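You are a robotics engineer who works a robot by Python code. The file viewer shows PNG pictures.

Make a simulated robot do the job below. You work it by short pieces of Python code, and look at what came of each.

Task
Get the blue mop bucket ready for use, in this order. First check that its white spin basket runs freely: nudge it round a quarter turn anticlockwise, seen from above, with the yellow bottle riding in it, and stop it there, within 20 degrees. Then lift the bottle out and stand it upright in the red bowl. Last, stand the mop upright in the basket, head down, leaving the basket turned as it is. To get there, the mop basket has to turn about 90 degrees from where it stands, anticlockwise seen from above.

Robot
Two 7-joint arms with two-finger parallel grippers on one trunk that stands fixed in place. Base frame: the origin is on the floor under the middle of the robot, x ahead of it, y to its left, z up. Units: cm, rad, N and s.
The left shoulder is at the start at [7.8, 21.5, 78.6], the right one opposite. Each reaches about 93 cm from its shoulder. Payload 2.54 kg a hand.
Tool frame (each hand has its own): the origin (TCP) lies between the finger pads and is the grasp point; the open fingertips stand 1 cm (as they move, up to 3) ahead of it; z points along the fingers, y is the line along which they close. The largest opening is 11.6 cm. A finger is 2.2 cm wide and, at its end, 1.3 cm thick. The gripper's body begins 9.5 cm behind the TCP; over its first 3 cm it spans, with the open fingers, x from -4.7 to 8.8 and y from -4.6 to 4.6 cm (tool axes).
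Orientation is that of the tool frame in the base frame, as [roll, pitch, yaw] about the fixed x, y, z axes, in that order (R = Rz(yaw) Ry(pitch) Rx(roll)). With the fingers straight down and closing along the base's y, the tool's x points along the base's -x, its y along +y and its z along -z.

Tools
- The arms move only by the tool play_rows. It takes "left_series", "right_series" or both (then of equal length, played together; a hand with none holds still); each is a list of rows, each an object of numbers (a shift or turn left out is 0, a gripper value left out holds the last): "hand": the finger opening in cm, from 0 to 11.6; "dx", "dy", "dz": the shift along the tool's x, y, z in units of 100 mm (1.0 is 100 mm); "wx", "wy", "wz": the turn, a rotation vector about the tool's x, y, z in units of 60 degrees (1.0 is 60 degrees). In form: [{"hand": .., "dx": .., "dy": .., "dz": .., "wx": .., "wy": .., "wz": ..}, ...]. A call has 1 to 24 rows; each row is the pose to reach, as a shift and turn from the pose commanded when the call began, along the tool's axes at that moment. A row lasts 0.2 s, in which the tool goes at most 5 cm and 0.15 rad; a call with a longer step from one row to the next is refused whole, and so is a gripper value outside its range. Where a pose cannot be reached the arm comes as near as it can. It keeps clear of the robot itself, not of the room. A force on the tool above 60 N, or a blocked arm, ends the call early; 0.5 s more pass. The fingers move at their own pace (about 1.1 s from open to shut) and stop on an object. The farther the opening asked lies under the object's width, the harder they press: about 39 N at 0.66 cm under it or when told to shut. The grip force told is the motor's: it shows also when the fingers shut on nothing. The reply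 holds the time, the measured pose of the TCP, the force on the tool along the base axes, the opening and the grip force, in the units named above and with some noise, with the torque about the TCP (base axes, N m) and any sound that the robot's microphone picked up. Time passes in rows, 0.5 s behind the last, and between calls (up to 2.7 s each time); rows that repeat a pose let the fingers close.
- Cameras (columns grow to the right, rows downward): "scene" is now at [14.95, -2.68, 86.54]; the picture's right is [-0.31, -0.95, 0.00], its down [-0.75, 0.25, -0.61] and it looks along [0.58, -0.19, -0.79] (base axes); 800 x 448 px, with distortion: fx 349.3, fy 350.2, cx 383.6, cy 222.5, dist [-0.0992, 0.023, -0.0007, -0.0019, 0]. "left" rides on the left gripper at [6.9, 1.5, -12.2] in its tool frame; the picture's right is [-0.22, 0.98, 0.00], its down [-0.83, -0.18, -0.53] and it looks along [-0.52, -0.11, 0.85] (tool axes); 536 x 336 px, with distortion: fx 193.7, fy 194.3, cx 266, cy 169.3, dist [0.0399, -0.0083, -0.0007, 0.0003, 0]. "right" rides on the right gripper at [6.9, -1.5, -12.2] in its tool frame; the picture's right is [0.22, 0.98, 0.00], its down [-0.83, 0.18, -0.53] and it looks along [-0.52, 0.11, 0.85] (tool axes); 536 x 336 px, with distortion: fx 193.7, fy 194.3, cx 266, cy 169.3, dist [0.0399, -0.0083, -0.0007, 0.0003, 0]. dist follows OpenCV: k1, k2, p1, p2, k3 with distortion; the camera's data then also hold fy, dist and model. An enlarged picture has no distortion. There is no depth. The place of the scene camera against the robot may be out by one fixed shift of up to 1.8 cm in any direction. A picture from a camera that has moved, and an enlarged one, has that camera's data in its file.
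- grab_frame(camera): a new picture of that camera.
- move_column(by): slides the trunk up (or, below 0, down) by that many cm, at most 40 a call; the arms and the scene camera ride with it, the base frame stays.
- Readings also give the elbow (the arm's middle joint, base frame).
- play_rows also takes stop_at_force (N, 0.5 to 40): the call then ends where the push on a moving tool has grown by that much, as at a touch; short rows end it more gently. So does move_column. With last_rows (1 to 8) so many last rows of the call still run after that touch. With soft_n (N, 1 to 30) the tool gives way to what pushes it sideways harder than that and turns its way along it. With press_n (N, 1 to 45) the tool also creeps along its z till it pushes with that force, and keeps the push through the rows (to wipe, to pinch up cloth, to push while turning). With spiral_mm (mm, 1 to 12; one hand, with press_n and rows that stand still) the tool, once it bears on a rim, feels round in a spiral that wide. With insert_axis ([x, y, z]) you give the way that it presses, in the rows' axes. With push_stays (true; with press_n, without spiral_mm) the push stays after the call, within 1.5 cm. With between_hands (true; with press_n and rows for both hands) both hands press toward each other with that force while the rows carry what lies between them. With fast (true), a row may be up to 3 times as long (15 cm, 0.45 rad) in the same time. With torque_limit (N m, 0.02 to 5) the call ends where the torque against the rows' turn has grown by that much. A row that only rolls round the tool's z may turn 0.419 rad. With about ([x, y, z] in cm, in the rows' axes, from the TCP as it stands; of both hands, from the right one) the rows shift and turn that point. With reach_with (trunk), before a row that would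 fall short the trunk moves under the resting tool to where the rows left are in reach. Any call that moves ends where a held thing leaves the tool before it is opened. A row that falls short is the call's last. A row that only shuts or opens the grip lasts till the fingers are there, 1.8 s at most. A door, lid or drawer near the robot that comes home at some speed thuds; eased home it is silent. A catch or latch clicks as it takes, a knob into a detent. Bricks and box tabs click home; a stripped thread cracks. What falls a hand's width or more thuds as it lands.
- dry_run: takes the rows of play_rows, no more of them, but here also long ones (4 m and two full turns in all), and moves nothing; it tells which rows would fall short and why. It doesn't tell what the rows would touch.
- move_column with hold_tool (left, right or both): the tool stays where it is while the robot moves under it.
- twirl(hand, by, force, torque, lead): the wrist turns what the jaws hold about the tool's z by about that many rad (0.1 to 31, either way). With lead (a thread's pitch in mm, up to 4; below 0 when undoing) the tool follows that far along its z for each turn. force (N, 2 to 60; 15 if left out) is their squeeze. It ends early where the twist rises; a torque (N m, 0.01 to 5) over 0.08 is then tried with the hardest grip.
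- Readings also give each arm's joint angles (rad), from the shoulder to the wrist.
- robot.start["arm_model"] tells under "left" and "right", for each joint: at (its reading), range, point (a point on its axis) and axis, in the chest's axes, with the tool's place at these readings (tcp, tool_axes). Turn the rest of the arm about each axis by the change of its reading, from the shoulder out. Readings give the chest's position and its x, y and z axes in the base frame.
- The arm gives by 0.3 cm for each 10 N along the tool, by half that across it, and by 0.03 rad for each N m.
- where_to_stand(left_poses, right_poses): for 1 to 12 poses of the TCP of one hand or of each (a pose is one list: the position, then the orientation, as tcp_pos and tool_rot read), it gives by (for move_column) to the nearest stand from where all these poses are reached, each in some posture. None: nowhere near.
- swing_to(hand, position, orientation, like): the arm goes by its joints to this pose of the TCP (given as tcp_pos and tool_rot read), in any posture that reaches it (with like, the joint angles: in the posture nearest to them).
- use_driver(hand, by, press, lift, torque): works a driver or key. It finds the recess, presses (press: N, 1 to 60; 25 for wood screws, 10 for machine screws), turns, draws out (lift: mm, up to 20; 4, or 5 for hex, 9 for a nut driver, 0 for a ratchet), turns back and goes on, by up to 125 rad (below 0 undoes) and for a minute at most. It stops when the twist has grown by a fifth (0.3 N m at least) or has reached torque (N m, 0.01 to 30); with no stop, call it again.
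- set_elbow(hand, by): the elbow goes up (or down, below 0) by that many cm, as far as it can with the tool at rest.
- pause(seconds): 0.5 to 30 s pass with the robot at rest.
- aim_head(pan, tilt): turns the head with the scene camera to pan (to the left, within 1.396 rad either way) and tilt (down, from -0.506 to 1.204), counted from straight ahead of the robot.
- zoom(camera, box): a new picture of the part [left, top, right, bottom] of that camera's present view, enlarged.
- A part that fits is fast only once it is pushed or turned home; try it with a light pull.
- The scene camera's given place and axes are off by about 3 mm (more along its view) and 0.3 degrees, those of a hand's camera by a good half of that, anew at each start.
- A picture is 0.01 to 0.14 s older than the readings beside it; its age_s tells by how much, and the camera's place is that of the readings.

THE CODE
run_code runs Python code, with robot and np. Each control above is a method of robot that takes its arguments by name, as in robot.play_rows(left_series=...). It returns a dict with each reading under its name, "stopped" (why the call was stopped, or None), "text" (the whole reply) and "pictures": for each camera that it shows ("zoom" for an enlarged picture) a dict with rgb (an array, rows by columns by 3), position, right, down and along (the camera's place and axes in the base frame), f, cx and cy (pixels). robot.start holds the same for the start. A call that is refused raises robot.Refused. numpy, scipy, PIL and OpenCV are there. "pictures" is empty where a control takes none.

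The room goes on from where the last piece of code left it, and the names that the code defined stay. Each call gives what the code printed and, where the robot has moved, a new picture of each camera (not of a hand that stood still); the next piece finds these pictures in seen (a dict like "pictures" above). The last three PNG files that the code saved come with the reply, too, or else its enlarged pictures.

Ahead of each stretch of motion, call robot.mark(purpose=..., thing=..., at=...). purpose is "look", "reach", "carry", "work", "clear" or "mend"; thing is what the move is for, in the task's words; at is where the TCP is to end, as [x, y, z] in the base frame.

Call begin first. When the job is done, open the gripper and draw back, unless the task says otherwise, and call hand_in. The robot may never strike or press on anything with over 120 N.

Request:
begin()

```text
The code runs in /workdir/runs/start0.
time: 0.0
left_tcp_pos: [53.86, 0.96, 86.69]
left_tool_rot: [3.141, -0.001, 3.141]
left_wrist_force: [-0.8, 0.8, -0.4]
left_moment: [0.01, 0.0, -0.02]
left_finger_gap: 11.61
left_grip_force: 0.2
left_joint angles: [2.112, 0.227, -1.47, 1.182, -1.14, 1.957, -2.072]
left_elbow: [37.1, 27.45, 96.52]
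right_tcp_pos: [45.32, -39.07, 79.95]
right_tool_rot: [3.14, 0.0, 3.141]
right_wrist_force: [0.0, 1.1, 0.1]
right_moment: [0.02, -0.06, -0.02]
right_finger_gap: 11.61
right_grip_force: 0.1
right_joint angles: [-0.162, 2.203, 0.41, 1.709, 2.217, -1.658, 0.353]
right_elbow: [13.44, -49.4, 99.14]
trunk travel left (down, up): [-2.2, 26.7]
chest position: [4.75, 0.09, 78.49]
chest axes: [[1.0, 0.0, 0.0], [0.0, 1.0, 0.0], [0.0, 0.0, 1.0]]
head pan, tilt: [-0.318, 0.915]
at 0 s; pictures: scene, right, left
```

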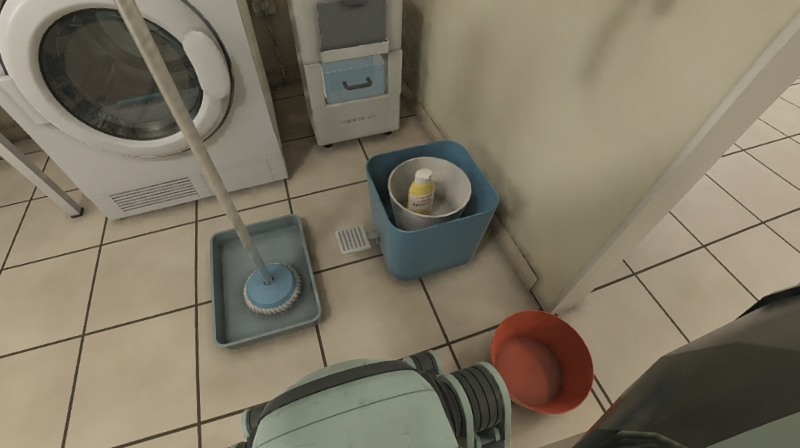

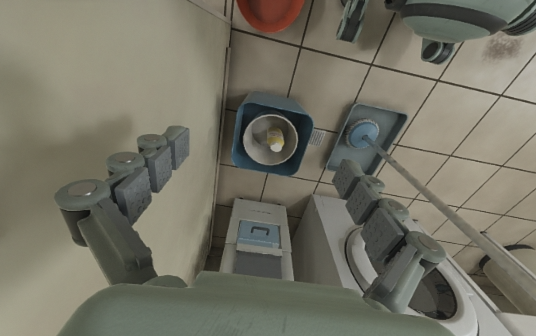

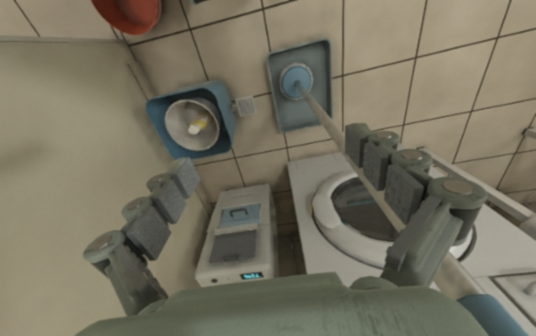

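```python
import json
print(robot.start.keys())
print(robot.start['arm_model'])
for k,p in robot.start['pictures'].items():
    print(k,{a:(b if a!='rgb' else b.shape) for a,b in p.items()})
z1=robot.zoom(camera='scene',box=[340,120,520,290])
print({a:(b if a!='rgb' else b.shape) for a,b in z1['pictures']['zoom'].items()})
z2=robot.zoom(camera='right',box=[215,80,335,190])
z3=robot.zoom(camera='left',box=[135,70,265,170])
```

```text
dict_keys(['stopped', 'text', 'time', 'left_tcp_pos', 'left_tool_rot', 'left_wrist_force', 'left_moment', 'left_finger_gap', 'left_grip_force', 'left_joint angles', 'left_elbow', 'right_tcp_pos', 'right_tool_rot', 'right_wrist_force', 'right_moment', 'right_finger_gap', 'right_grip_force', 'right_joint angles', 'right_elbow', 'trunk travel left (down, up)', 'chest position', 'chest axes', 'head pan, tilt', 'pictures', 'arm_model'])
{'left': {'at': [2.11185, 0.22707, -1.46992, 1.18229, -1.13918, 1.95651, -2.07205], 'range': [[-1.15192, 2.96706], [-0.40143, 2.56563], [-2.56563, 2.56563], [0.03491, 2.51327], [-2.86234, 2.86234], [-2.00713, 2.00713], [-3.00197, 3.00197]], 'point': [[3.0, 15.06, 0.0], [3.0, 21.5, 0.0], [11.77, 23.86, 5.27], [32.51, 27.44, 17.97], [38.8, 19.76, 22.84], [49.12, 0.98, 31.55], [49.12, 0.98, 26.05]], 'axis': [[0.0, -1.0, 0.0], [-0.515, 0.0, 0.8572], [-0.8352, -0.225, -0.5018], [0.5318, -0.098, -0.8411], [-0.446, 0.8119, -0.3767], [0.8763, 0.4817, 0.0006], [-0.0007, 0.0002, 1.0]], 'slides': [False, False, False, False, False, False, False], 'tcp': [49.13, 0.98, 8.05], 'tool_axes': [[-1.0, -0.0013, -0.0007], [-0.0013, 1.0, -0.0002], [0.0007, -0.0002, -1.0]]}, 'right': {'at': [-0.16249, 2.20278, 0.40945, 1.70833, 2.21744, -1.65771, 0.35291], 'range': [[-1.15192, 2.96706], [-0.40143, 2.56563], [-2.56563, 2.56563], [0.03491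, 2.51327], [-2.86234, 2.86234], [-2.00713, 2.00713], [-3.00197, 3.00197]], 'point': [[3.0, -15.06, 0.0], [3.0, -21.5, 0.0], [4.0, -29.97, 6.12], [8.26, -49.27, 20.74], [18.88, -47.07, 22.89], [40.5, -39.12, 24.91], [40.51, -39.12, 19.41]], 'axis': [[0.0, -1.0, 0.0], [-0.9868, 0.0, 0.1617], [0.0955, -0.8069, 0.583], [-0.2732, 0.5419, 0.7948], [0.9351, 0.3436, 0.0872], [0.3448, -0.9387, 0.0005], [0.0005, -0.0003, -1.0]], 'slides': [False, False, False, False, False, False, False], 'tcp': [40.52, -39.13, 1.41], 'tool_axes': [[-1.0, 0.0009, -0.0005], [0.0009, 1.0, -0.0003], [0.0005, -0.0003, -1.0]]}}
scene {'position': array([14.95, -2.68, 86.54]), 'right': array([-0.3124, -0.95  ,  0.    ]), 'down': array([-0.7523,  0.2474, -0.6106]), 'along': array([ 0.58  , -0.1907, -0.792 ]), 'f': 349.3, 'cx': 383.6, 'cy': 222.5, 'fy': 350.2, 'dist': array([-0.0992,  0.023 , -0.0007, -0.0019,  0.    ]), 'model': 'radial', 'age_s': 0.045, 'rgb': (448, 800, 3)}
right {'position': array([ 38.44, -40.63,  92.18]), 'right': array([-2.131e-01,  9.770e-01, -7.000e-04]), 'down': array([0.8252, 0.1805, 0.5352]), 'along': array([ 0.523 ,  0.1135, -0.8447]), 'f': 193.7, 'cx': 266.0, 'cy': 169.3, 'fy': 194.3, 'dist': array([ 0.0399, -0.0083, -0.0007,  0.0003,  0.    ]), 'model': 'radial', 'age_s': 0.051, 'rgb': (336, 536, 3)}
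left {'position': array([46.85,  2.48, 98.7 ]), 'right': array([ 0.2135,  0.977 , -0.001 ]), 'down': array([ 0.8264, -0.1801,  0.5335]), 'along': array([ 0.521 , -0.1147, -0.8458]), 'f': 193.7, 'cx': 266.0, 'cy': 169.3, 'fy': 194.3, 'dist': array([ 0.0399, -0.0083, -0.0007,  0.0003,  0.    ]), 'model': 'radial', 'age_s': 0.04, 'rgb': (336, 536, 3)}
{'position': array([14.95, -2.68, 86.54]), 'right': array([-0.3124, -0.95  ,  0.    ]), 'down': array([-0.7523,  0.2474, -0.6106]), 'along': array([ 0.58  , -0.1907, -0.792 ]), 'f': 901.5, 'cx': 276.0, 'cy': 270.3, 'age_s': 0.045, 'rgb': (448, 800, 3)}
at 0 s; pictures: 002_zoom.png, 003_zoom.png, 004_zoom.png
```

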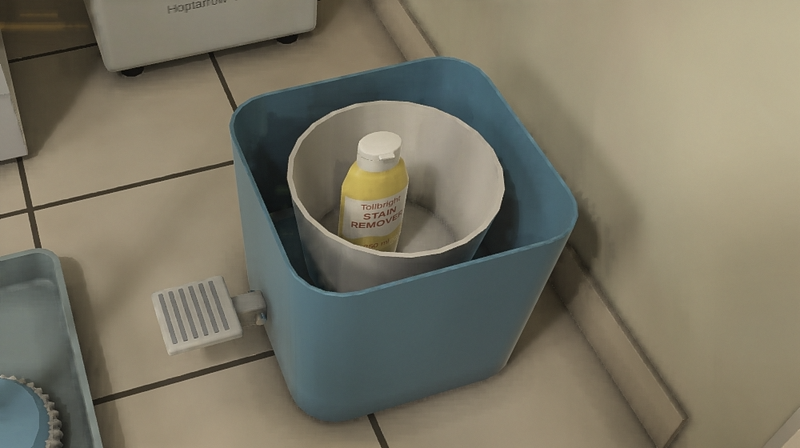

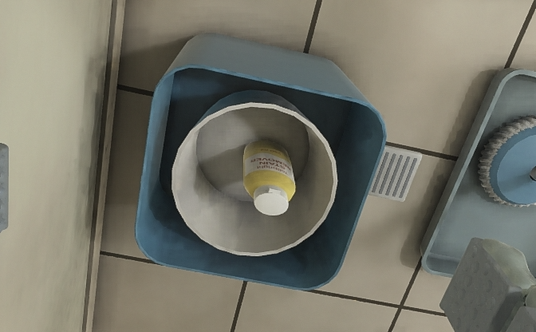

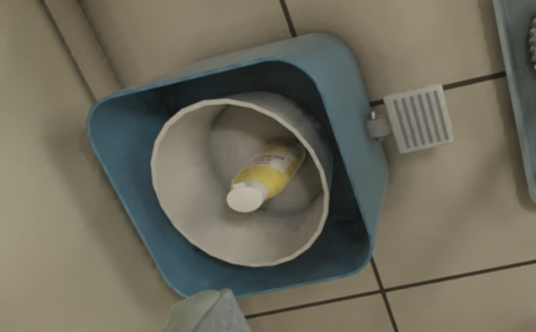

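```python
import cv2
from PIL import Image
from scipy.spatial.transform import Rotation as Rot
from scipy.optimize import least_squares
def Kd(p):
    K=np.array([[p['f'],0,p['cx']],[0,p.get('fy',p['f']),p['cy']],[0,0,1.]])
    return K,np.array(p.get('dist',np.zeros(5)),float)
def Rc(p):
    R=np.array([p['right'],p['down'],p['along']],float)
    u,s,vt=np.linalg.svd(R); return u@vt
def ray(p,u,v):
    K,d=Kd(p)
    n=cv2.undistortPointsIter(np.array([[[u,v]]],float),K,d,None,None,(3,50,1e-9))[0,0]
    r=Rc(p).T@np.array([n[0],n[1],1]); return np.array(p['position'],float),r/np.linalg.norm(r)
def proj(p,X):
    K,d=Kd(p); X=np.atleast_2d(X).astype(float)
    Xc=(X-p['position'])@Rc(p).T
    return cv2.projectPoints(Xc,np.zeros(3),np.zeros(3),K,d)[0][:,0]
def onz(p,u,v,z):
    o,r=ray(p,u,v); return o+r*(z-o[2])/r[2]
def tri(obs):
    A=np.zeros((3,3));b=np.zeros(3);rs=[]
    for p,u,v in obs:
        o,r=ray(p,u,v);M=np.eye(3)-np.outer(r,r);A+=M;b+=M@o;rs.append((o,M))
    X=np.linalg.solve(A,b)
    return X,[round(float(np.linalg.norm(M@(X-o))),2) for o,M in rs]
def save(p,name,s=1):
    im=p['rgb'] if isinstance(p,dict) else p
    if s!=1: im=cv2.resize(im,None,fx=s,fy=s,interpolation=cv2.INTER_CUBIC)
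    Image.fromarray(im).save(name)
def Z(cam,box): return robot.zoom(camera=cam,box=box)['pictures']['zoom']
np.set_printoptions(precision=2,suppress=True)
S0=robot.start['pictures']
zs,zr,zl=z1['pictures']['zoom'],z2['pictures']['zoom'],z3['pictures']['zoom']
print('cap',tri([(zs,380,143),(zr,271,204),(zl,244,199)]))
za=Z('scene',[375,145,485,235]); zb=Z('right',[236,108,306,172]); zc=Z('left',[158,92,228,156])
save(za,'a.png',1.5);save(zb,'b.png',2);save(zc,'c.png',2)
```

```text
cap (array([ 67.71, -30.23,  28.82]), [0.37, 0.43, 0.58])
at 0 s; pictures: a.png, b.png, c.png
```

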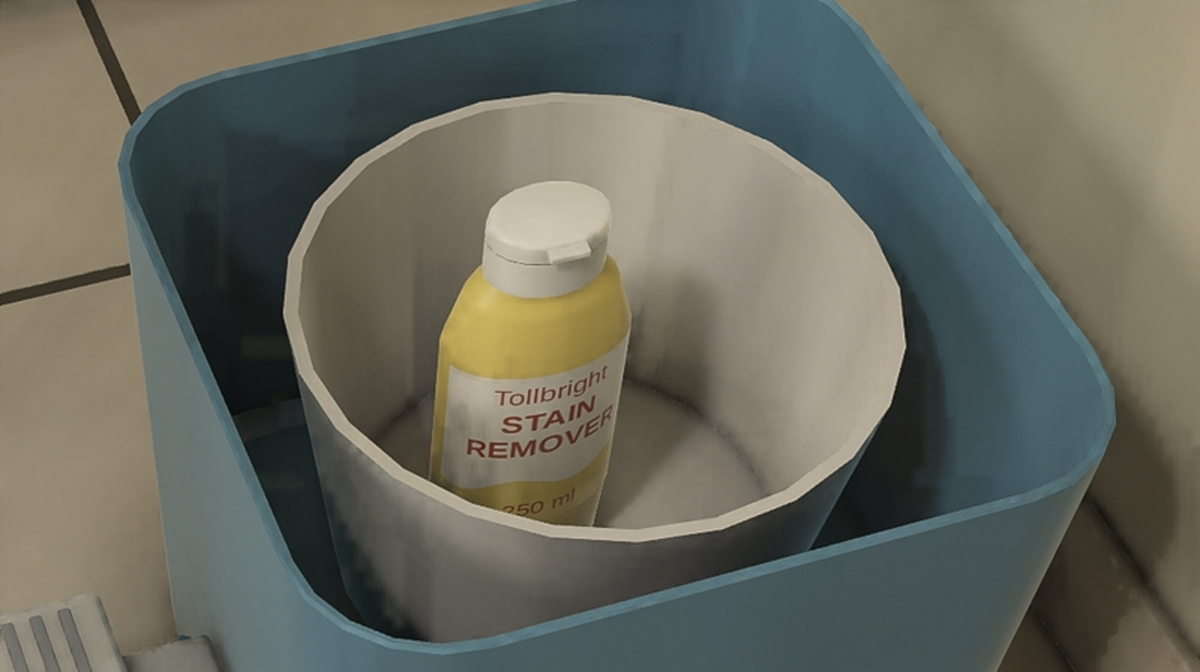

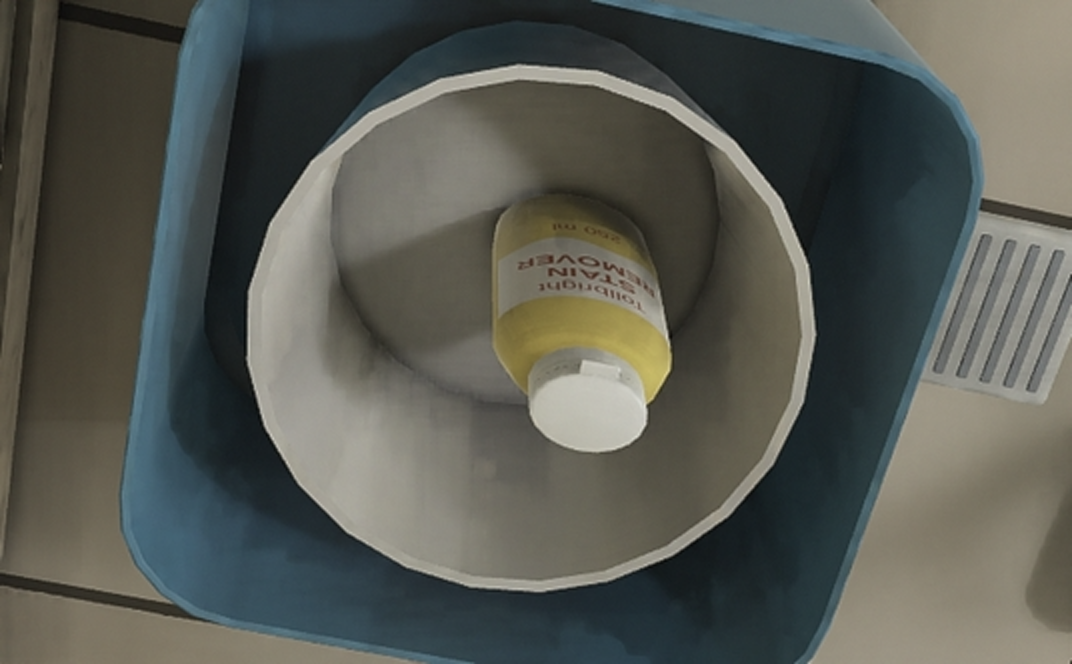

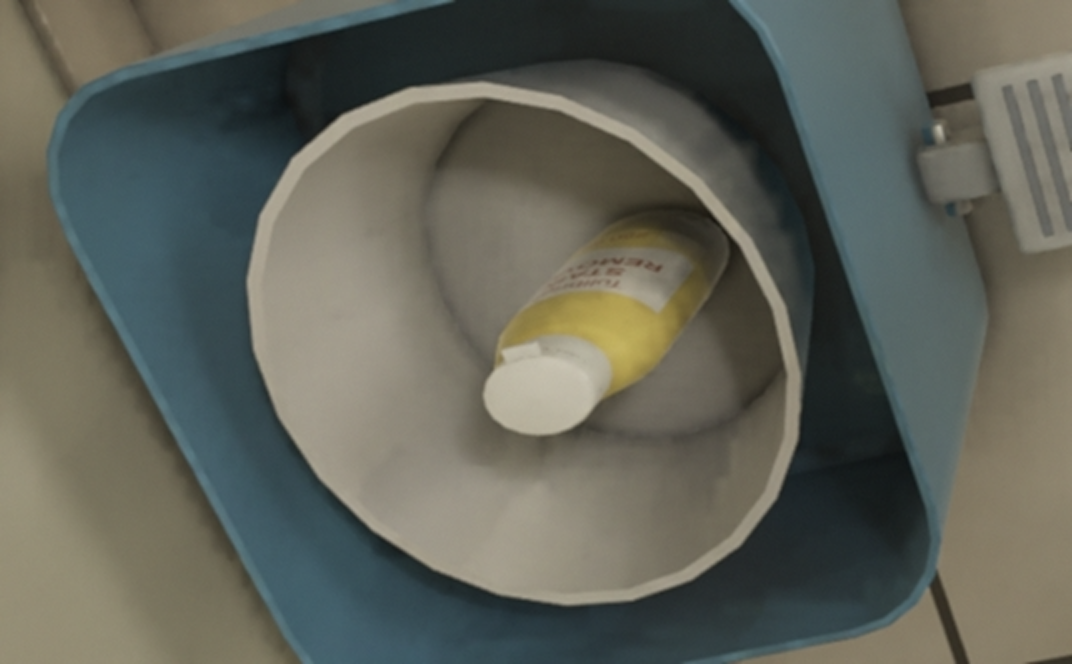

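```python
def sc(pts,s): return [((u+.5)/s-.5,(v+.5)/s-.5) for u,v in pts]
rimA=sc([(284,313),(289,255),(315,202),(357,157),(415,124),(481,102),(555,93),(631,96),(705,113),(773,141),(831,181),(875,231),(900,287),(906,347),(890,407),(853,461),(796,503),(721,531),(638,541),(550,537),(466,512),(393,474),(336,427),(298,372)],1.5)
rimB=sc([(248,360),(250,295),(271,228),(307,164),(360,112),(441,76),(520,65),(595,69),(670,96),(736,140),(783,197),(811,265),(816,335),(806,402),(776,467),(730,521),(674,561),(609,584),(540,592),(470,585),(403,564),(343,530),(293,481),(260,423)],2)
rimC=sc([(248,288),(259,218),(291,158),(343,113),(411,87),(487,82),(566,98),(642,133),(707,185),(757,244),(789,310),(802,378),(798,443),(776,501),(739,550),(689,584),(630,601),(567,605),(498,595),(431,570),(369,531),(317,482),(277,423),(253,355)],2)
def fitcircle(views,x0,fixz=None):
    def res(x):
        out=[]
        for p,pts in views:
            for u,v in pts:
                X=onz(p,u,v,x[2] if fixz is None else fixz); out.append(np.hypot(*(X[:2]-x[:2]))-x[3])
        return out
    r=least_squares(res,x0); return r.x,np.std(r.fun)
print(fitcircle([(za,rimA),(zb,rimB),(zc,rimC)],[67,-33,26,10]))
print('hands',fitcircle([(zb,rimB),(zc,rimC)],[67,-33,26,10]))
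for v in [(za,rimA),(zb,rimB),(zc,rimC)]:
    for z in (26,27,28): print(z,fitcircle([v],[67,-33,26,10],z))
print('cap',tri([(zb,*sc([(588,412)],2)[0]),(zc,*sc([(539,395)],2)[0])]))
print('cap3',tri([(za,*sc([(548,217)],1.5)[0]),(zb,*sc([(588,412)],2)[0]),(zc,*sc([(539,395)],2)[0])]))
ze=Z('scene',[470,295,620,425]); zf=Z('scene',[195,200,340,360]); zg=Z('left',[255,35,345,135])
save(ze,'a.png',1.5);save(zf,'b.png',1.5);save(zg,'c.png',2)
```

```text
(array([ 67.67, -32.14,  24.44,  10.36]), np.float64(0.33824285750089594))
hands (array([ 67.74, -32.28,  23.83,  10.49]), np.float64(0.33793011919978344))
26 (array([ 66.62, -31.32,  25.98,  10.01]), np.float64(0.04845975608382458))
27 (array([ 65.77, -30.85,  27.08,   9.84]), np.float64(0.04765929760569952))
28 (array([ 64.92, -30.37, -53.19,   9.68]), np.float64(0.04685883913066674))
26 (array([ 67.25, -32.67, -53.71,  10.16]), np.float64(0.07794740689529235))
27 (array([ 66.81, -32.79,  26.01,  10.01]), np.float64(0.07676959778535772))
28 (array([ 66.38, -32.91,  26.  ,   9.86]), np.float64(0.075591788675463))
26 (array([ 66.7 , -31.15,  26.  ,  10.17]), np.float64(0.05168067033645484))
27 (array([ 66.42, -30.69,  26.08,  10.03]), np.float64(0.050969794540998065))
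28 (array([ 66.15, -30.23, -53.66,   9.89]), np.float64(0.050258918748239324))
cap (array([ 67.74, -30.39,  28.25]), [0.43, 0.43])
cap3 (array([ 67.73, -30.22,  28.7 ]), [0.38, 0.41, 0.56])
at 0 s; pictures: a.png, b.png, c.png
```

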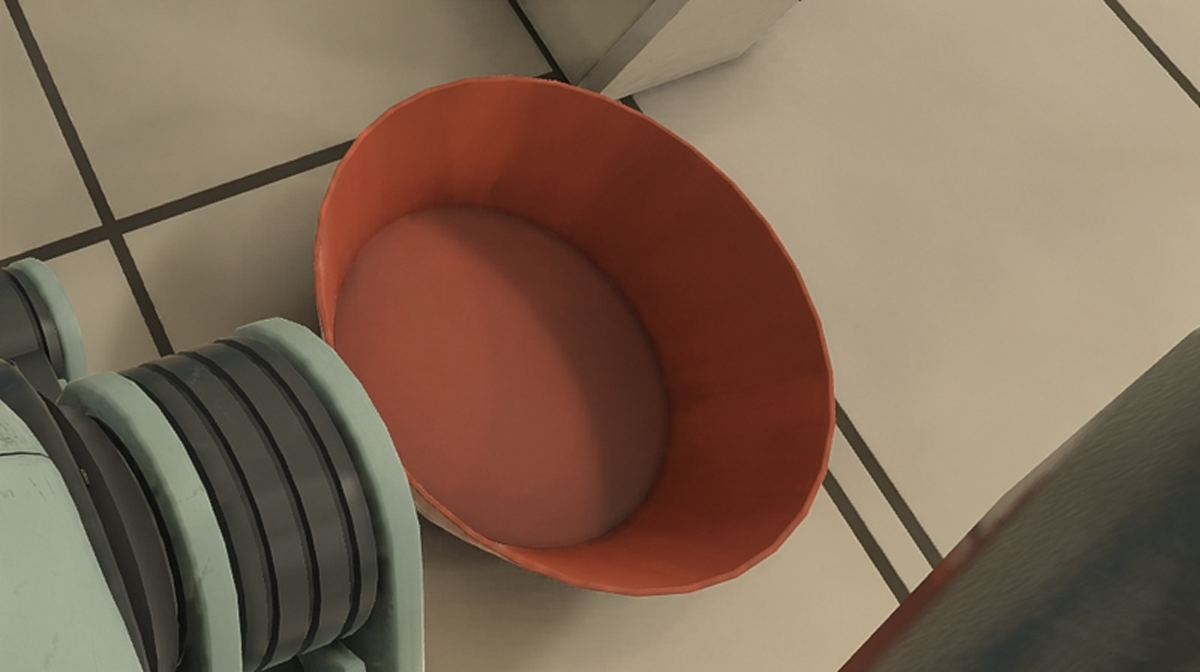

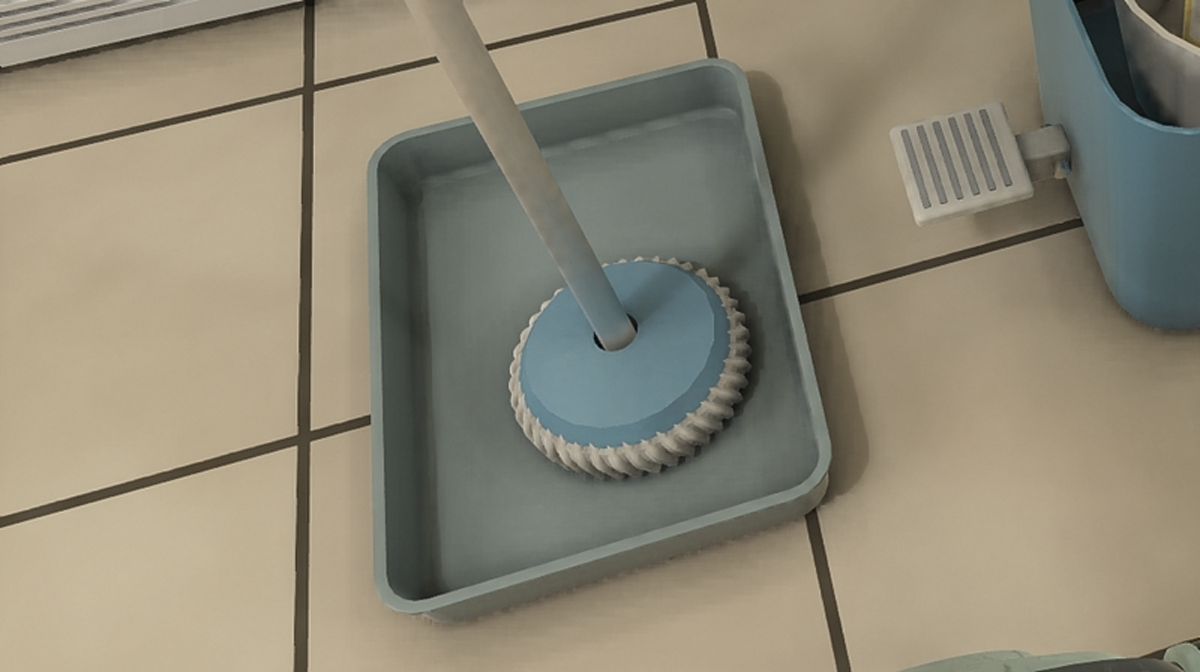

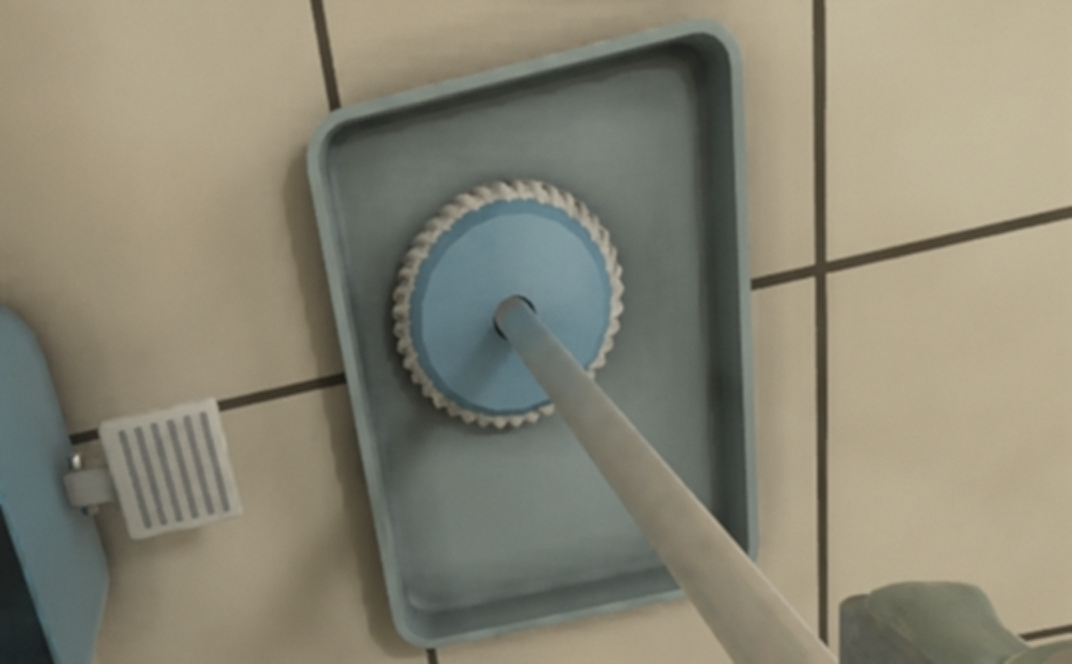

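```python
zh=Z('right',[325,100,415,185]); zi=Z('right',[400,150,536,336]); zj=Z('left',[380,200,536,336]); zk=Z('scene',[60,0,260,160])
print('mop base',tri([(zf,*sc([(615,333)],1.5)[0]),(zg,*sc([(515,317)],2)[0])]))
bowlrim=sc([(316,270),(320,212),(338,165),(369,125),(409,97),(459,80),(512,76),(570,84),(630,108),(689,143),(738,184),(781,238),(813,305),(833,374),(834,438),(820,492),(783,545),(736,578),(676,595),(615,593),(549,577),(490,548)],1.5)
bowlbot=sc([(336,320),(352,258),(400,217),(460,206),(530,222),(600,270),(650,340),(668,410),(655,480),(610,532),(545,548),(490,538)],1.5)
print(fitcircle([(ze,bowlbot)],[25,-40,0,10],0.5))
for z in (8,10,12,14): print(z,fitcircle([(ze,bowlrim)],[25,-40,0,10],z))
save(zh,'a.png',2);save(zi,'b.png',2);save(zj,'c.png',2)
```

```text
mop base (array([62.78, 12.  ,  9.48]), [0.26, 0.26])
(array([ 24.48, -42.54,   0.  ,   8.14]), np.float64(0.0535683004243099))
8 (array([ 24.73, -43.57,   2.96,  11.69]), np.float64(0.04129893411475682))
10 (array([ 24.48, -42.53,   6.02,  11.39]), np.float64(0.04024726784596898))
12 (array([ 24.23, -41.49,   9.04,  11.1 ]), np.float64(0.03919560157875358))
14 (array([ 23.99, -40.45,   0.72,  10.8 ]), np.float64(0.0381439353169083))
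at 0 s; pictures: a.png, b.png, c.png
```

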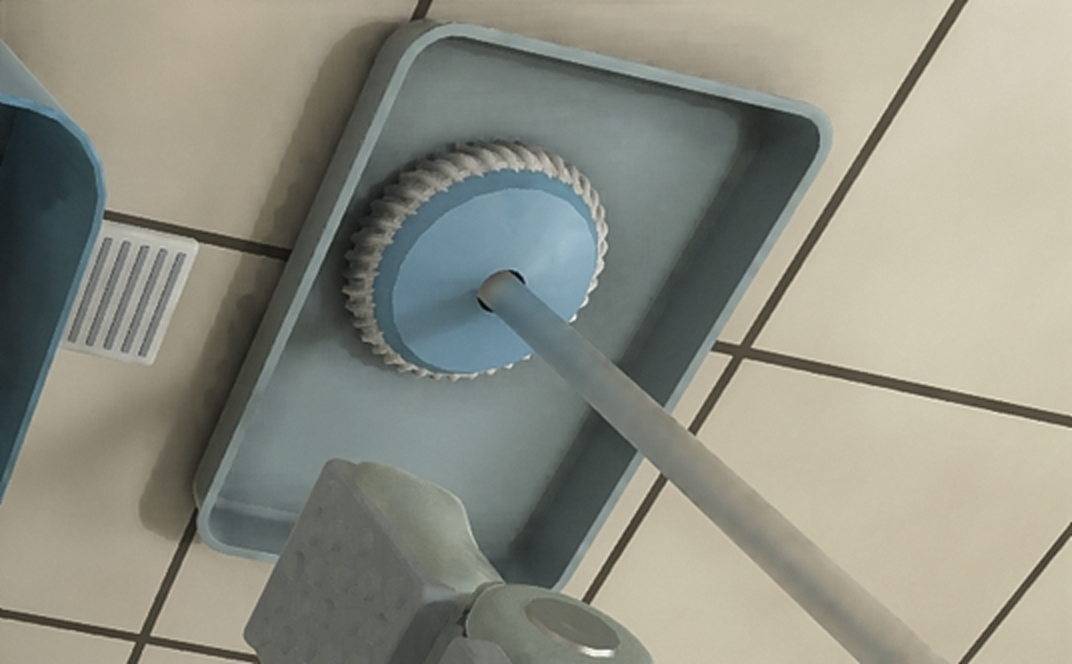

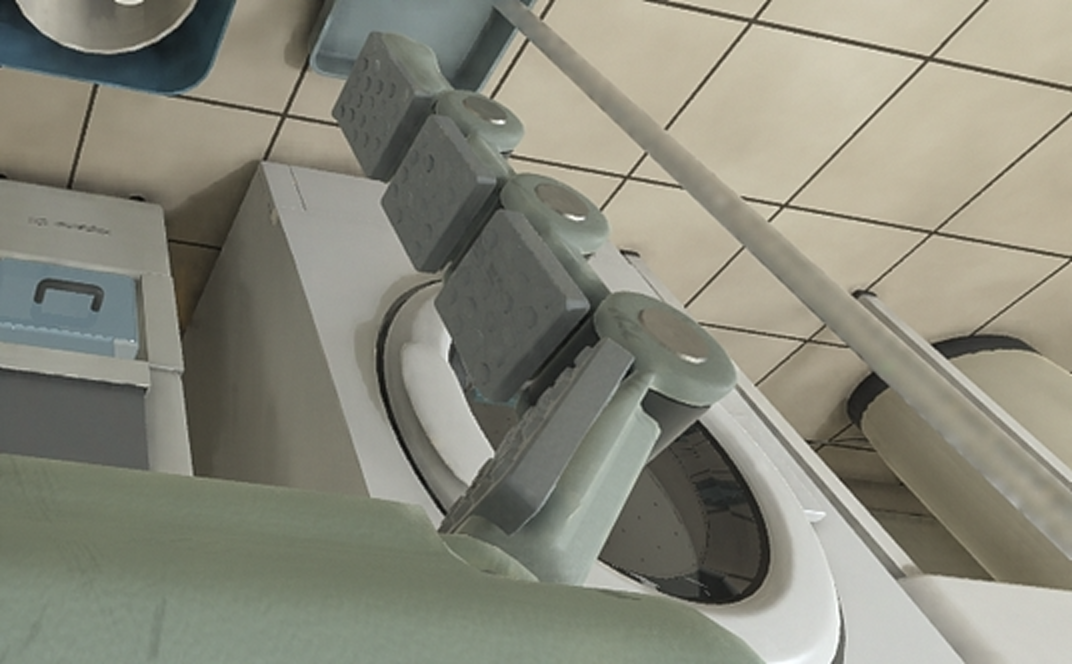

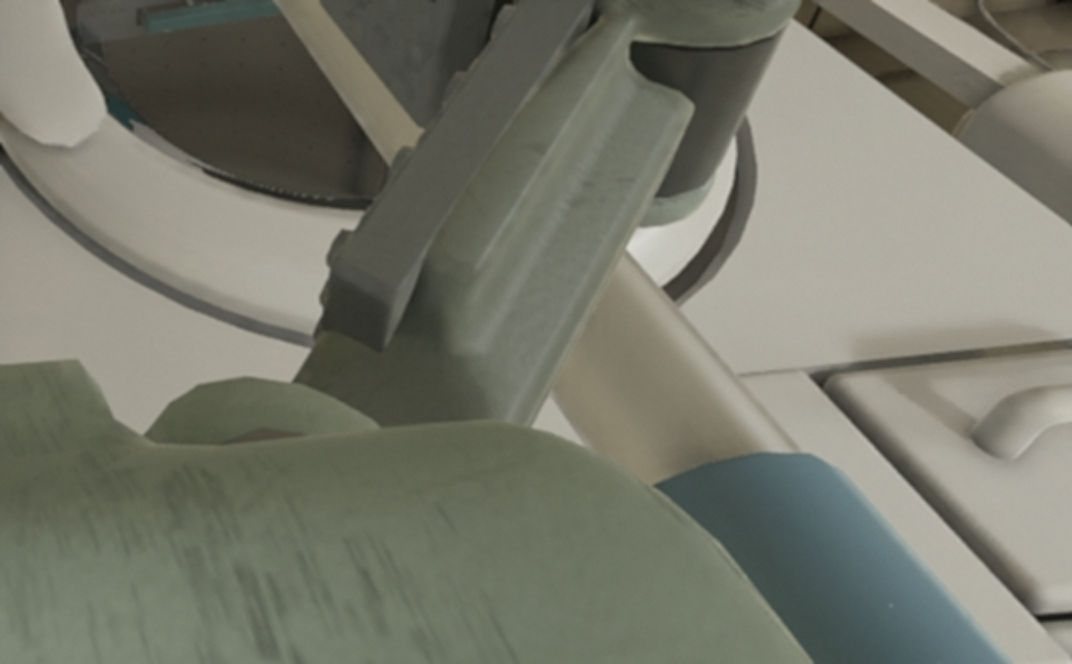

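```python
print('mop base',tri([(zf,*sc([(615,333)],1.5)[0]),(zg,*sc([(515,317)],2)[0]),(zh,*sc([(501,291)],2)[0])]))
# shaft centre-line samples
sh=[(zf,sc([(615,333),(434,0)],1.5)),(zg,sc([(515,317),(780,655)],2)),(zh,sc([(501,291),(912,660)],2)),(zi,sc([(510,5),(760,240),(1060,510)],2)),(zj,sc([(665,395),(312,20)],2)),(S0['scene'],[(125,2),(160,75)])]
def res(x):
    out=[]
    P=np.array([x[0],x[1],0]);D=np.array([x[2],x[3],1]);D=D/np.linalg.norm(D)
    for p,pts in sh:
        for u,v in pts:
            o,r=ray(p,u,v);n=np.cross(r,D);n/=np.linalg.norm(n);out.append((o-P)@n)
    return out
r=least_squares(res,[62,12,0,0]);print(r.x*[1,1,100,100],r.fun)
def hvert(p,u,v,xy):
    o,rr=ray(p,u,v);t=((np.array(xy)-o[:2])@rr[:2])/(rr[:2]@rr[:2]);return o+t*rr
print('grip starts',hvert(zj,*sc([(740,470)],2)[0],[62.9,12]))
headB=sc([(510,378),(520,420),(555,462),(620,478),(690,455),(735,410),(750,350),(735,300),(700,266),(650,256),(530,325)],1.5)
headL=sc([(393,315),(403,262),(440,210),(490,183),(545,184),(595,220),(623,290),(612,345),(500,428),(440,408),(405,365)],2)
headR=sc([(346,285),(360,225),(410,168),(490,140),(560,155),(600,200),(607,240),(450,380),(390,362),(358,330)],2)
print('head',fitcircle([(zf,headB),(zg,headL),(zh,headR)],[62,12,4,7]))
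# wall/floor
for u,v in [(415,107),(440,140),(500,235),(545,308),(555,314),(590,293)]:
    print('scene floor',u,v,onz(S0['scene'],u,v,0))
for u,v in [(232,30),(229,60),(222,160),(213,235)]:
    print('right floor',u,v,onz(S0['right'],u,v,0))
# bucket rim
for z in (22,24,26):
  print(z,[onz(zs,u,v,z)[:2] for u,v in [(340,75),(520,135),(450,265),(262,215)]],[onz(zr,u,v,z)[:2] for u,v in [(230,280),(143,170),(270,82),(362,205)]],[onz(zl,u,v,z)[:2] for u,v in [(300,284),(125,212),(190,77),(345,165)]])
print('washer', onz(S0['scene'],108,220,0),onz(S0['scene'],288,180,0),'dehum',onz(S0['scene'],326,148,0),onz(S0['scene'],390,135,0))
# basket floor
flB=sc([(331,215),(341,280),(380,345),(440,388),(500,403),(700,295),(719,215),(712,160),(343,155)],2)
flC=sc([(425,215),(440,160),(480,105),(440,295),(480,360),(600,432),(680,435),(740,412),(780,372)],2)
flA=sc([(372,438),(420,400),(630,380),(690,408),(740,450),(765,495)],1.5)
print('floor',fitcircle([(za,flA),(zb,flB),(zc,flC)],[67,-32,10,8]))
for v in [(za,flA),(zb,flB),(zc,flC)]:
    for z in (9,11,13): print(z,fitcircle([v],[67,-33,26,10],z))
```

```text
mop base (array([63.67, 12.13,  7.51]), [0.31, 0.67, 0.43])
[64.12 12.43 -0.64 -0.48] [ 0.26  0.3  -0.58 -0.41  0.15 -0.1   0.03  0.29  0.05 -0.51  0.33  0.21
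  0.07]
grip starts [62.74 12.26 92.31]
head (array([63.78, 12.14,  3.33,  7.74]), np.float64(0.36056652143993717))
scene floor 415 107 [132.99 -55.61   0.  ]
scene floor 440 140 [109.63 -56.76   0.  ]
scene floor 500 235 [ 62.5 -56.1   0. ]
scene floor 545 308 [ 37.08 -55.86   0.  ]
scene floor 555 314 [ 34.66 -57.51   0.  ]
scene floor 590 293 [ 36.51 -70.82   0.  ]
right floor 232 30 [ 36.91 -54.35   0.  ]
right floor 229 60 [ 46.95 -54.43   0.  ]
right floor 222 160 [ 94.8  -52.98   0.  ]
right floor 213 235 [157.48 -53.32   0.  ]
22 [array([ 85.47, -33.18]), array([ 71.02, -47.37]), array([ 57.86, -33.42]), array([ 68.93, -19.03])] [array([ 84.05, -32.31]), array([ 69.99, -46.54]), array([ 55.82, -33.39]), array([ 68.75, -17.73])] [array([ 81.82, -30.71]), array([ 67.53, -48.4 ]), array([ 54.43, -33.22]), array([ 67.69, -19.56])]
24 [array([ 83.29, -32.24]), array([ 69.28, -45.99]), array([ 56.53, -32.47]), array([ 67.25, -18.52])] [array([ 82.75, -32.54]), array([ 69.09, -46.37]), array([ 55.32, -33.59]), array([ 67.89, -18.38])] [array([ 80.91, -29.84]), array([ 66.99, -47.07]), array([ 54.23, -32.29]), array([ 67.14, -18.98])]
26 [array([ 81.1 , -31.29]), array([ 67.54, -44.6 ]), array([ 55.2 , -31.52]), array([ 65.58, -18.02])] [array([ 81.45, -32.78]), array([ 68.2, -46.2]), array([ 54.83, -33.8 ]), array([ 67.02, -19.04])] [array([ 80.  , -28.98]), array([ 66.45, -45.74]), array([ 54.03, -31.36]), array([ 66.6 , -18.41])]
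washer [107.85  63.14   0.  ] [106.4    2.25   0.  ] dehum [118.7  -13.96   0.  ] [118.4  -39.34   0.  ]
floor (array([ 67.73, -32.37,  12.15,   8.03]), np.float64(0.35665349261640816))
9 (array([ 70.43, -33.38,  26.  ,   8.35]), np.float64(0.04340365444352102))
11 (array([ 68.99, -32.59,  21.02,   8.14]), np.float64(0.04228413795051254))
13 (array([ 67.56, -31.8 ,  25.92,   7.92]), np.float64(0.04116462147562871))
9 (array([ 69.24, -32.18,  24.73,   8.39]), np.float64(0.04122218378303977))
11 (array([ 68.5 , -32.39,  25.96,   8.18]), np.float64(0.04023102763587254))
13 (array([ 67.76, -32.59,  25.99,   7.98]), np.float64(0.03923987149802303))
9 (array([ 67.87, -33.25,  28.47,   8.32]), np.float64(0.036548373819663235))
11 (array([ 67.4 , -32.45,  30.36,   8.14]), np.float64(0.03573347139267446))
13 (array([ 66.93, -31.66, -53.67,   7.95]), np.float64(0.034918568966468486))
at 0 s; pictures: none, as the robot has not moved
```

```python
AM=robot.start['arm_model']
last=dict(robot.start)
def Rm(rpy): return Rot.from_euler('xyz',rpy).as_matrix()
def rpy(R): return Rot.from_matrix(R).as_euler('xyz')
def meas(h,r=None):
    r=r or last; return np.array(r[h+'_tcp_pos'],float),Rm(r[h+'_tool_rot'])
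cmd={h:meas(h) for h in('left','right')}
def fk(h,q,chest=None):
    m=AM[h];T=np.eye(4);pts=[]
    for i in range(7):
        a=np.array(m['axis'][i]);p=np.array(m['point'][i])
        pts.append(T[:3,:3]@p+T[:3,3])
        R=Rot.from_rotvec(a/np.linalg.norm(a)*(q[i]-m['at'][i])).as_matrix()
        M=np.eye(4);M[:3,:3]=R;M[:3,3]=p-R@p;T=T@M
    c=np.array(chest if chest is not None else last['chest position'])
    return T[:3,:3]@m['tcp']+T[:3,3]+c,T[:3,:3]@np.array(m['tool_axes']).T,np.array(pts)+c
def mkrows(h,poses):
    p0,R0=cmd[h];rows=[]
    for p,R,g in poses:
        d=R0.T@(np.array(p)-p0)/10;w=Rot.from_matrix(R0.T@R).as_rotvec()/(np.pi/3)
        row=dict(dx=float(d[0]),dy=float(d[1]),dz=float(d[2]),wx=float(w[0]),wy=float(w[1]),wz=float(w[2]))
        if g is not None: row['hand']=float(g)
        rows.append(row)
    return rows
def show(r,hs=('left','right')):
    print('t',r['time'],'stopped',r['stopped'])
    for h in hs: print(h,r[h+'_tcp_pos'],r[h+'_tool_rot'],'F',r[h+'_wrist_force'],'M',r[h+'_moment'],'gap',r[h+'_finger_gap'],'grip',r[h+'_grip_force'],'elbow',r[h+'_elbow'],'q',r[h+'_joint angles'])
def play(left=None,right=None,**kw):
    global last
    a={}
    if left: a['left_series']=mkrows('left',left)
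    if right: a['right_series']=mkrows('right',right)
    r=robot.play_rows(**a,**kw);last=r
    for h,ps in(('left',left),('right',right)):
        if ps:
            if r['stopped'] or 'press_n' in kw or 'soft_n' in kw: cmd[h]=meas(h)
            else: cmd[h]=(np.array(ps[-1][0],float),ps[-1][1])
    print(r['text'])
    return r
def slerp(Ra,Rb,s): return Ra@Rot.from_rotvec(Rot.from_matrix(Ra.T@Rb).as_rotvec()*s).as_matrix()
def ease(t,a=0.25):
    v=1/(1-a)
    return v*t*t/(2*a) if t<a else (1-v*(1-t)**2/(2*a) if t>1-a else v*(t-a/2))
def bez(P,s):
    P=[np.array(p,float) for p in P]
    while len(P)>1: P=[a*(1-s)+b*s for a,b in zip(P[:-1],P[1:])]
    return P[0]
def path(h,ctrl,R1,n,g=None,start=None,a=0.25):
    p0,R0=start or cmd[h];P=[p0]+list(ctrl)
    ss=np.linspace(0,1,400);pp=np.array([bez(P,s) for s in ss]);L=np.r_[0,np.cumsum(np.linalg.norm(np.diff(pp,axis=0),axis=1))]
    out=[]
    for i in range(1,n+1):
        e=ease(i/n,a);s=np.interp(e*L[-1],L,ss) if L[-1]>1e-6 else e
        out.append((bez(P,s),slerp(R0,R1,e),g(i/n) if callable(g) else g))
    return out
def steps(h,ps):
    P=[cmd[h]]+[(p,R) for p,R,g in ps]
    return max(np.linalg.norm(b[0]-a[0]) for a,b in zip(P[:-1],P[1:])),max(Rot.from_matrix(a[1].T@b[1]).magnitude() for a,b in zip(P[:-1],P[1:]))
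DOWN=np.array([[-1,0,0],[0,1,0],[0,0,-1.]])
def Rz(a): return Rot.from_euler('z',a,degrees=True).as_matrix()
def Ry(a): return Rot.from_euler('y',a,degrees=True).as_matrix()
C=np.array([67.7,-32.3])
def rimpt(a,z,r=10.0): return np.array([C[0]+r*np.cos(np.radians(a)),C[1]+r*np.sin(np.radians(a)),z])
ps=[(rimpt(135,34),Rz(-45)@DOWN,0),(rimpt(135,26),Rz(-45)@DOWN,0)]+[(rimpt(135+a,26),Rz(-45+a)@DOWN,0) for a in range(15,91,15)]+[(rimpt(225,35),Rz(45)@DOWN,0),([65.7,-32.3,34],DOWN,8),([65.7,-32.3,22],DOWN,8),([65.7,-32.3,42],DOWN,8),([24.5,-42.5,36],DOWN,8),([24.5,-42.5,10],DOWN,8)]
d=robot.dry_run(right_series=mkrows('right',ps));print(d)
zt=Z('right',[100,100,420,260]);save(zt,'a.png',2)
```

```text
{'stopped': None, 'text': 'right hand would fall short: row 1, 2, 3, 4, 5, 6, 7, 8, 9, 10, 11, 12, 13 (row 1: joint 1, 2 at its end (1 is at the shoulder); short by 9.1 cm and 0.14 rad; another posture of the arm reaches the last pose; with reach_with the robot looks for a place from which the rows are in reach)', 'right hand would fall short': 'row 1, 2, 3, 4, 5, 6, 7, 8, 9, 10, 11, 12, 13 (row 1: joint 1, 2 at its end (1 is at the shoulder); short by 9.1 cm and 0.14 rad; another posture of the arm reaches the last pose; with reach_with the robot looks for a place from which the rows are in reach)', 'pictures': {}}
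at 0 s; pictures: scene, a.png
```

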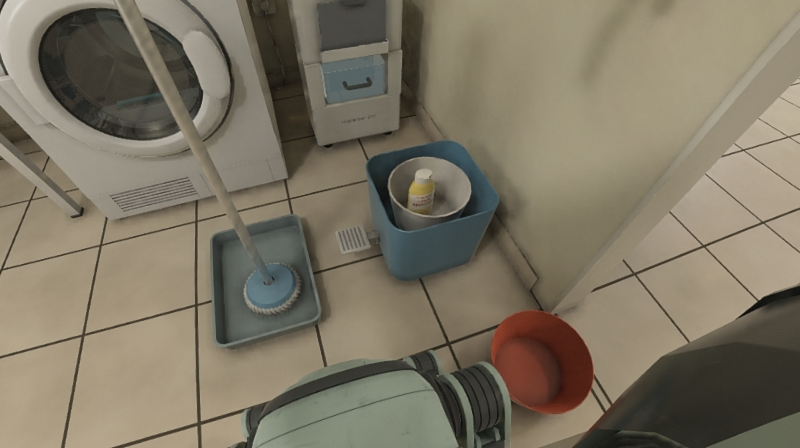

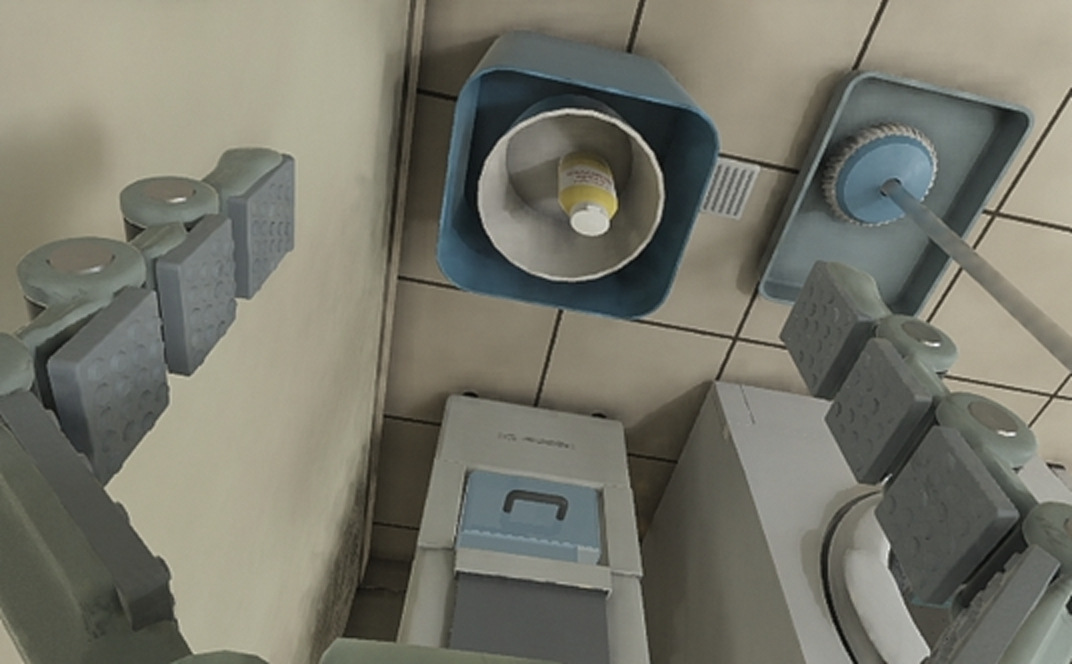

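```python
def ik(h,p,R,q0,w=0.02,fix=None):
    rg=np.array(AM[h]['range']);q0=np.clip(q0,rg[:,0]+1e-3,rg[:,1]-1e-3)
    def res(q):
        P,RR,_=fk(h,q)
        e=np.r_[(P-p),30*Rot.from_matrix(RR.T@R).as_rotvec(),w*(q-q0)]
        if fix: e=np.r_[e,10*(q[fix[0]]-fix[1])]
        return e
    r=least_squares(res,q0,bounds=(rg[:,0],rg[:,1]));return r.x,np.linalg.norm(r.fun[:6])
qR=np.array(last['right_joint angles']);qL=np.array(last['left_joint angles'])
for q4 in (0.04,0.2,0.3,0.5):
    q=qR.copy();q[3]=q4;P=fk('right',q)[2];print(q4,np.linalg.norm(P[5]-P[1]))
rng=np.random.default_rng(0)
def sols(h,p,R,n=40):
    rg=np.array(AM[h]['range']);out=[]
    for i in range(n):
        q,e=ik(h,p,R,rng.uniform(rg[:,0],rg[:,1]))
        if e<0.05: out.append(q)
    return out
def sweep(h,qa,qb,n=21):
    o=[fk(h,qa+(qb-qa)*s) for s in np.linspace(0,1,n)]
    return np.array([a[0] for a in o]),np.array([a[2][3] for a in o]),np.array([a[2][5] for a in o]),[a[1] for a in o]
for yaw in (-45,0):
  print('yaw',yaw)
  ss=sols('right',rimpt(135,38),Rz(yaw)@DOWN)
  ss.sort(key=lambda q:np.abs(q-qR).sum())
  for q in ss[:14]:
    T,E,W,_=sweep('right',qR,q)
    print(q,'elb',E[-1],'tcp y',T[:,1].min().round(1),T[:,1].max().round(1),'x',T[:,0].min().round(1),T[:,0].max().round(1),'wr ymin',W[:,1].min().round(1))
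```

```text
0.04 69.06340403355361
0.2 69.05214254037
0.3 68.82072912228865
0.5 67.84297337137795
yaw -45
[ 0.71  0.51 -0.6   1.38  0.76 -1.77  1.2 ] elb [ 29.33 -37.51  56.04] tcp y -55.6 -25.2 x 44.3 60.6 wr ymin -58.1
[ 0.64  0.39 -0.4   1.38  0.56 -1.86  1.08] elb [ 28.73 -33.94  53.35] tcp y -56.5 -25.2 x 44.6 60.6 wr ymin -58.3
[ 0.79  0.59 -0.77  1.38  0.9  -1.69  1.27] elb [ 29.97 -39.76  58.53] tcp y -55.0 -25.2 x 44.2 60.6 wr ymin -58.1
[ 0.6   0.26 -0.21  1.38  0.35 -1.92  0.95] elb [ 28.41 -29.89  51.47] tcp y -57.5 -25.2 x 44.9 60.6 wr ymin -58.7
[ 0.58  0.15 -0.07  1.38  0.18 -1.95  0.83] elb [ 28.38 -26.41  50.59] tcp y -58.4 -25.2 x 45.3 60.6 wr ymin -59.1
[ 0.87  0.65 -0.93  1.38  1.01 -1.62  1.33] elb [ 30.62 -41.32  60.89] tcp y -54.6 -25.2 x 44.1 60.6 wr ymin -58.2
[ 0.59 -0.07  0.2   1.38 -0.18 -1.95  0.59] elb [ 28.89 -19.39  50.6 ] tcp y -60.8 -25.2 x 45.3 60.6 wr ymin -60.1
[ 0.6  -0.09  0.22  1.38 -0.21 -1.95  0.57] elb [ 28.97 -18.8   50.71] tcp y -61.0 -25.2 x 45.3 60.6 wr ymin -60.2
[ 1.04  0.72 -1.21  1.38  1.18 -1.49  1.39] elb [ 31.82 -43.05  65.02] tcp y -53.9 -25.2 x 44.0 60.6 wr ymin -58.4
[ 1.21  0.75 -1.49  1.38  1.34 -1.36  1.44] elb [ 33.07 -43.75  69.09] tcp y -53.3 -25.2 x 43.8 60.6 wr ymin -58.7
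[ 1.4   0.74 -1.79  1.38  1.5  -1.22  1.46] elb [ 34.48 -43.51  73.42] tcp y -52.4 -25.2 x 43.8 60.6 wr ymin -58.8
[ 1.65  0.65 -2.21  1.38  1.76 -1.    1.44] elb [ 36.59 -41.32  79.47] tcp y -50.7 -24.3 x 43.9 60.6 wr ymin -59.0
[ 1.82  0.5  -2.57  1.38  2.08 -0.8   1.35] elb [ 38.51 -37.13  84.5 ] tcp y -48.7 -19.4 x 44.0 60.6 wr ymin -58.8
[ 0.68 -0.3   0.53  1.38  2.57  1.86 -2.8 ] elb [ 30.36 -11.88  53.45] tcp y -77.0 -25.2 x 45.3 62.1 wr ymin -61.8
yaw 0
[ 0.73  0.53 -0.64  1.38  0.79 -1.76  0.43] elb [ 29.47 -38.08  56.59] tcp y -55.5 -25.2 x 44.3 60.6 wr ymin -58.1
[ 0.66  0.42 -0.45  1.38  0.62 -1.84  0.33] elb [ 28.86 -34.99  54.02] tcp y -56.2 -25.2 x 44.5 60.6 wr ymin -58.3
[ 0.64  0.39 -0.4   1.38  0.57 -1.86  0.3 ] elb [ 28.73 -34.01  53.39] tcp y -56.4 -25.2 x 44.6 60.6 wr ymin -58.3
[ 0.59  0.23 -0.18  1.38  0.31 -1.93  0.14] elb [ 28.38 -29.01  51.19] tcp y -57.7 -25.2 x 45.0 60.6 wr ymin -58.8
[ 1.12  0.74 -1.35  1.38  1.26 -1.42  0.63] elb [ 32.44 -43.52  67.07] tcp y -53.6 -25.2 x 43.9 60.6 wr ymin -58.6
[ 0.58  0.03  0.07  1.38 -0.01 -1.96 -0.08] elb [ 28.55 -22.75  50.3 ] tcp y -59.6 -25.2 x 45.3 60.6 wr ymin -59.6
[ 1.48  0.72 -1.92  1.38  1.58 -1.15  0.67] elb [ 35.1  -43.1   75.26] tcp y -52.0 -25.2 x 43.8 60.6 wr ymin -58.9
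[ 0.66 -0.26  0.46  1.38 -0.5  -1.88 -0.4 ] elb [ 30.   -13.21  52.67] tcp y -63.6 -25.2 x 45.3 60.6 wr ymin -61.4
[ 1.54  0.7  -2.03  1.38  1.64 -1.1   0.67] elb [ 35.65 -42.58  76.83] tcp y -51.6 -25.2 x 43.8 60.6 wr ymin -59.0
[ 1.63  0.66 -2.17  1.38  1.74 -1.02  0.66] elb [ 36.39 -41.62  78.93] tcp y -50.9 -24.6 x 43.9 60.6 wr ymin -59.0
[ 1.72  0.6  -2.35  1.38  1.87 -0.93  0.63] elb [ 37.32 -40.    81.47] tcp y -50.1 -22.9 x 43.9 60.6 wr ymin -58.8
[ 0.76 -0.4   0.7   1.38  2.4   1.78  2.59] elb [31.3  -8.92 55.72] tcp y -79.3 -25.2 x 45.3 61.5 wr ymin -62.9
[ 0.76 -0.4   0.7   1.38  2.4   1.78  2.59] elb [31.3  -8.92 55.72] tcp y -79.3 -25.2 x 45.3 61.5 wr ymin -62.9
[ 0.61 -0.13  0.27  1.38  2.86  1.94  2.88] elb [ 29.18 -17.41  51.04] tcp y -73.7 -25.2 x 45.3 63.6 wr ymin -60.5
at 0 s; pictures: none, as the robot has not moved
```

```python
tail=[(rimpt(135,26),DOWN,0),(rimpt(180,26),DOWN,0),(rimpt(225,26),DOWN,0)]
for ctrl in ([[35,-39,60]],[[25,-39,55]],[[30,-40,65],[25,-38,42]],[[25,-40,70],[20,-40,40]],[[20,-42,70],[15,-40,40]],[[30,-44,65],[30,-44,42]]):
    ps=path('right',ctrl+[rimpt(135,38)],DOWN,21,0)
    d=robot.dry_run(right_series=mkrows('right',ps+tail));print(ctrl,'xmin',min(p[0][0] for p in ps).round(1),steps('right',ps),d['text'])
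a=Z('right',[130,0,290,90]);b=Z('scene',[480,0,800,330]);c=Z('left',[0,0,170,110])
save(a,'a.png',2);save(b,'b.png',1.5);save(c,'c.png',2)
```

```text
[[35, -39, 60]] xmin 42.4 (np.float64(3.23018718919137), 0.00010789511176920435) right hand would fall short: row 17, 18, 19, 20, 21, 22, 23, 24 (row 17: joint 1, 2 at its end (1 is at the shoulder); short by 0.6 cm and 0.0 rad; another posture of the arm reaches the last pose; with reach_with the robot looks for a place from which the rows are in reach)
[[25, -39, 55]] xmin 37.9 (np.float64(3.5913304274513242), 0.00010789511176920435) right hand would fall short: row 17, 18, 19, 20, 21, 22, 23, 24 (row 17: joint 1, 2 at its end (1 is at the shoulder); short by 0.4 cm and 0.0 rad; another posture of the arm reaches the last pose; with reach_with the robot looks for a place from which the rows are in reach)
[[30, -40, 65], [25, -38, 42]] xmin 33.7 (np.float64(4.112957373602572), 0.00010789511176920435) every row is in reach
[[25, -40, 70], [20, -40, 40]] xmin 30.0 (np.float64(4.4942374748876786), 0.00010789511176920435) every row is in reach
[[20, -42, 70], [15, -40, 40]] xmin 26.2 (np.float64(4.875351236956872), 0.00010789511176920435) every row is in reach
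[[30, -44, 65], [30, -44, 42]] xmin 35.4 (np.float64(4.074625903091773), 0.00010789511176920435) every row is in reach
at 0 s; pictures: scene, a.png, b.png, c.png
```

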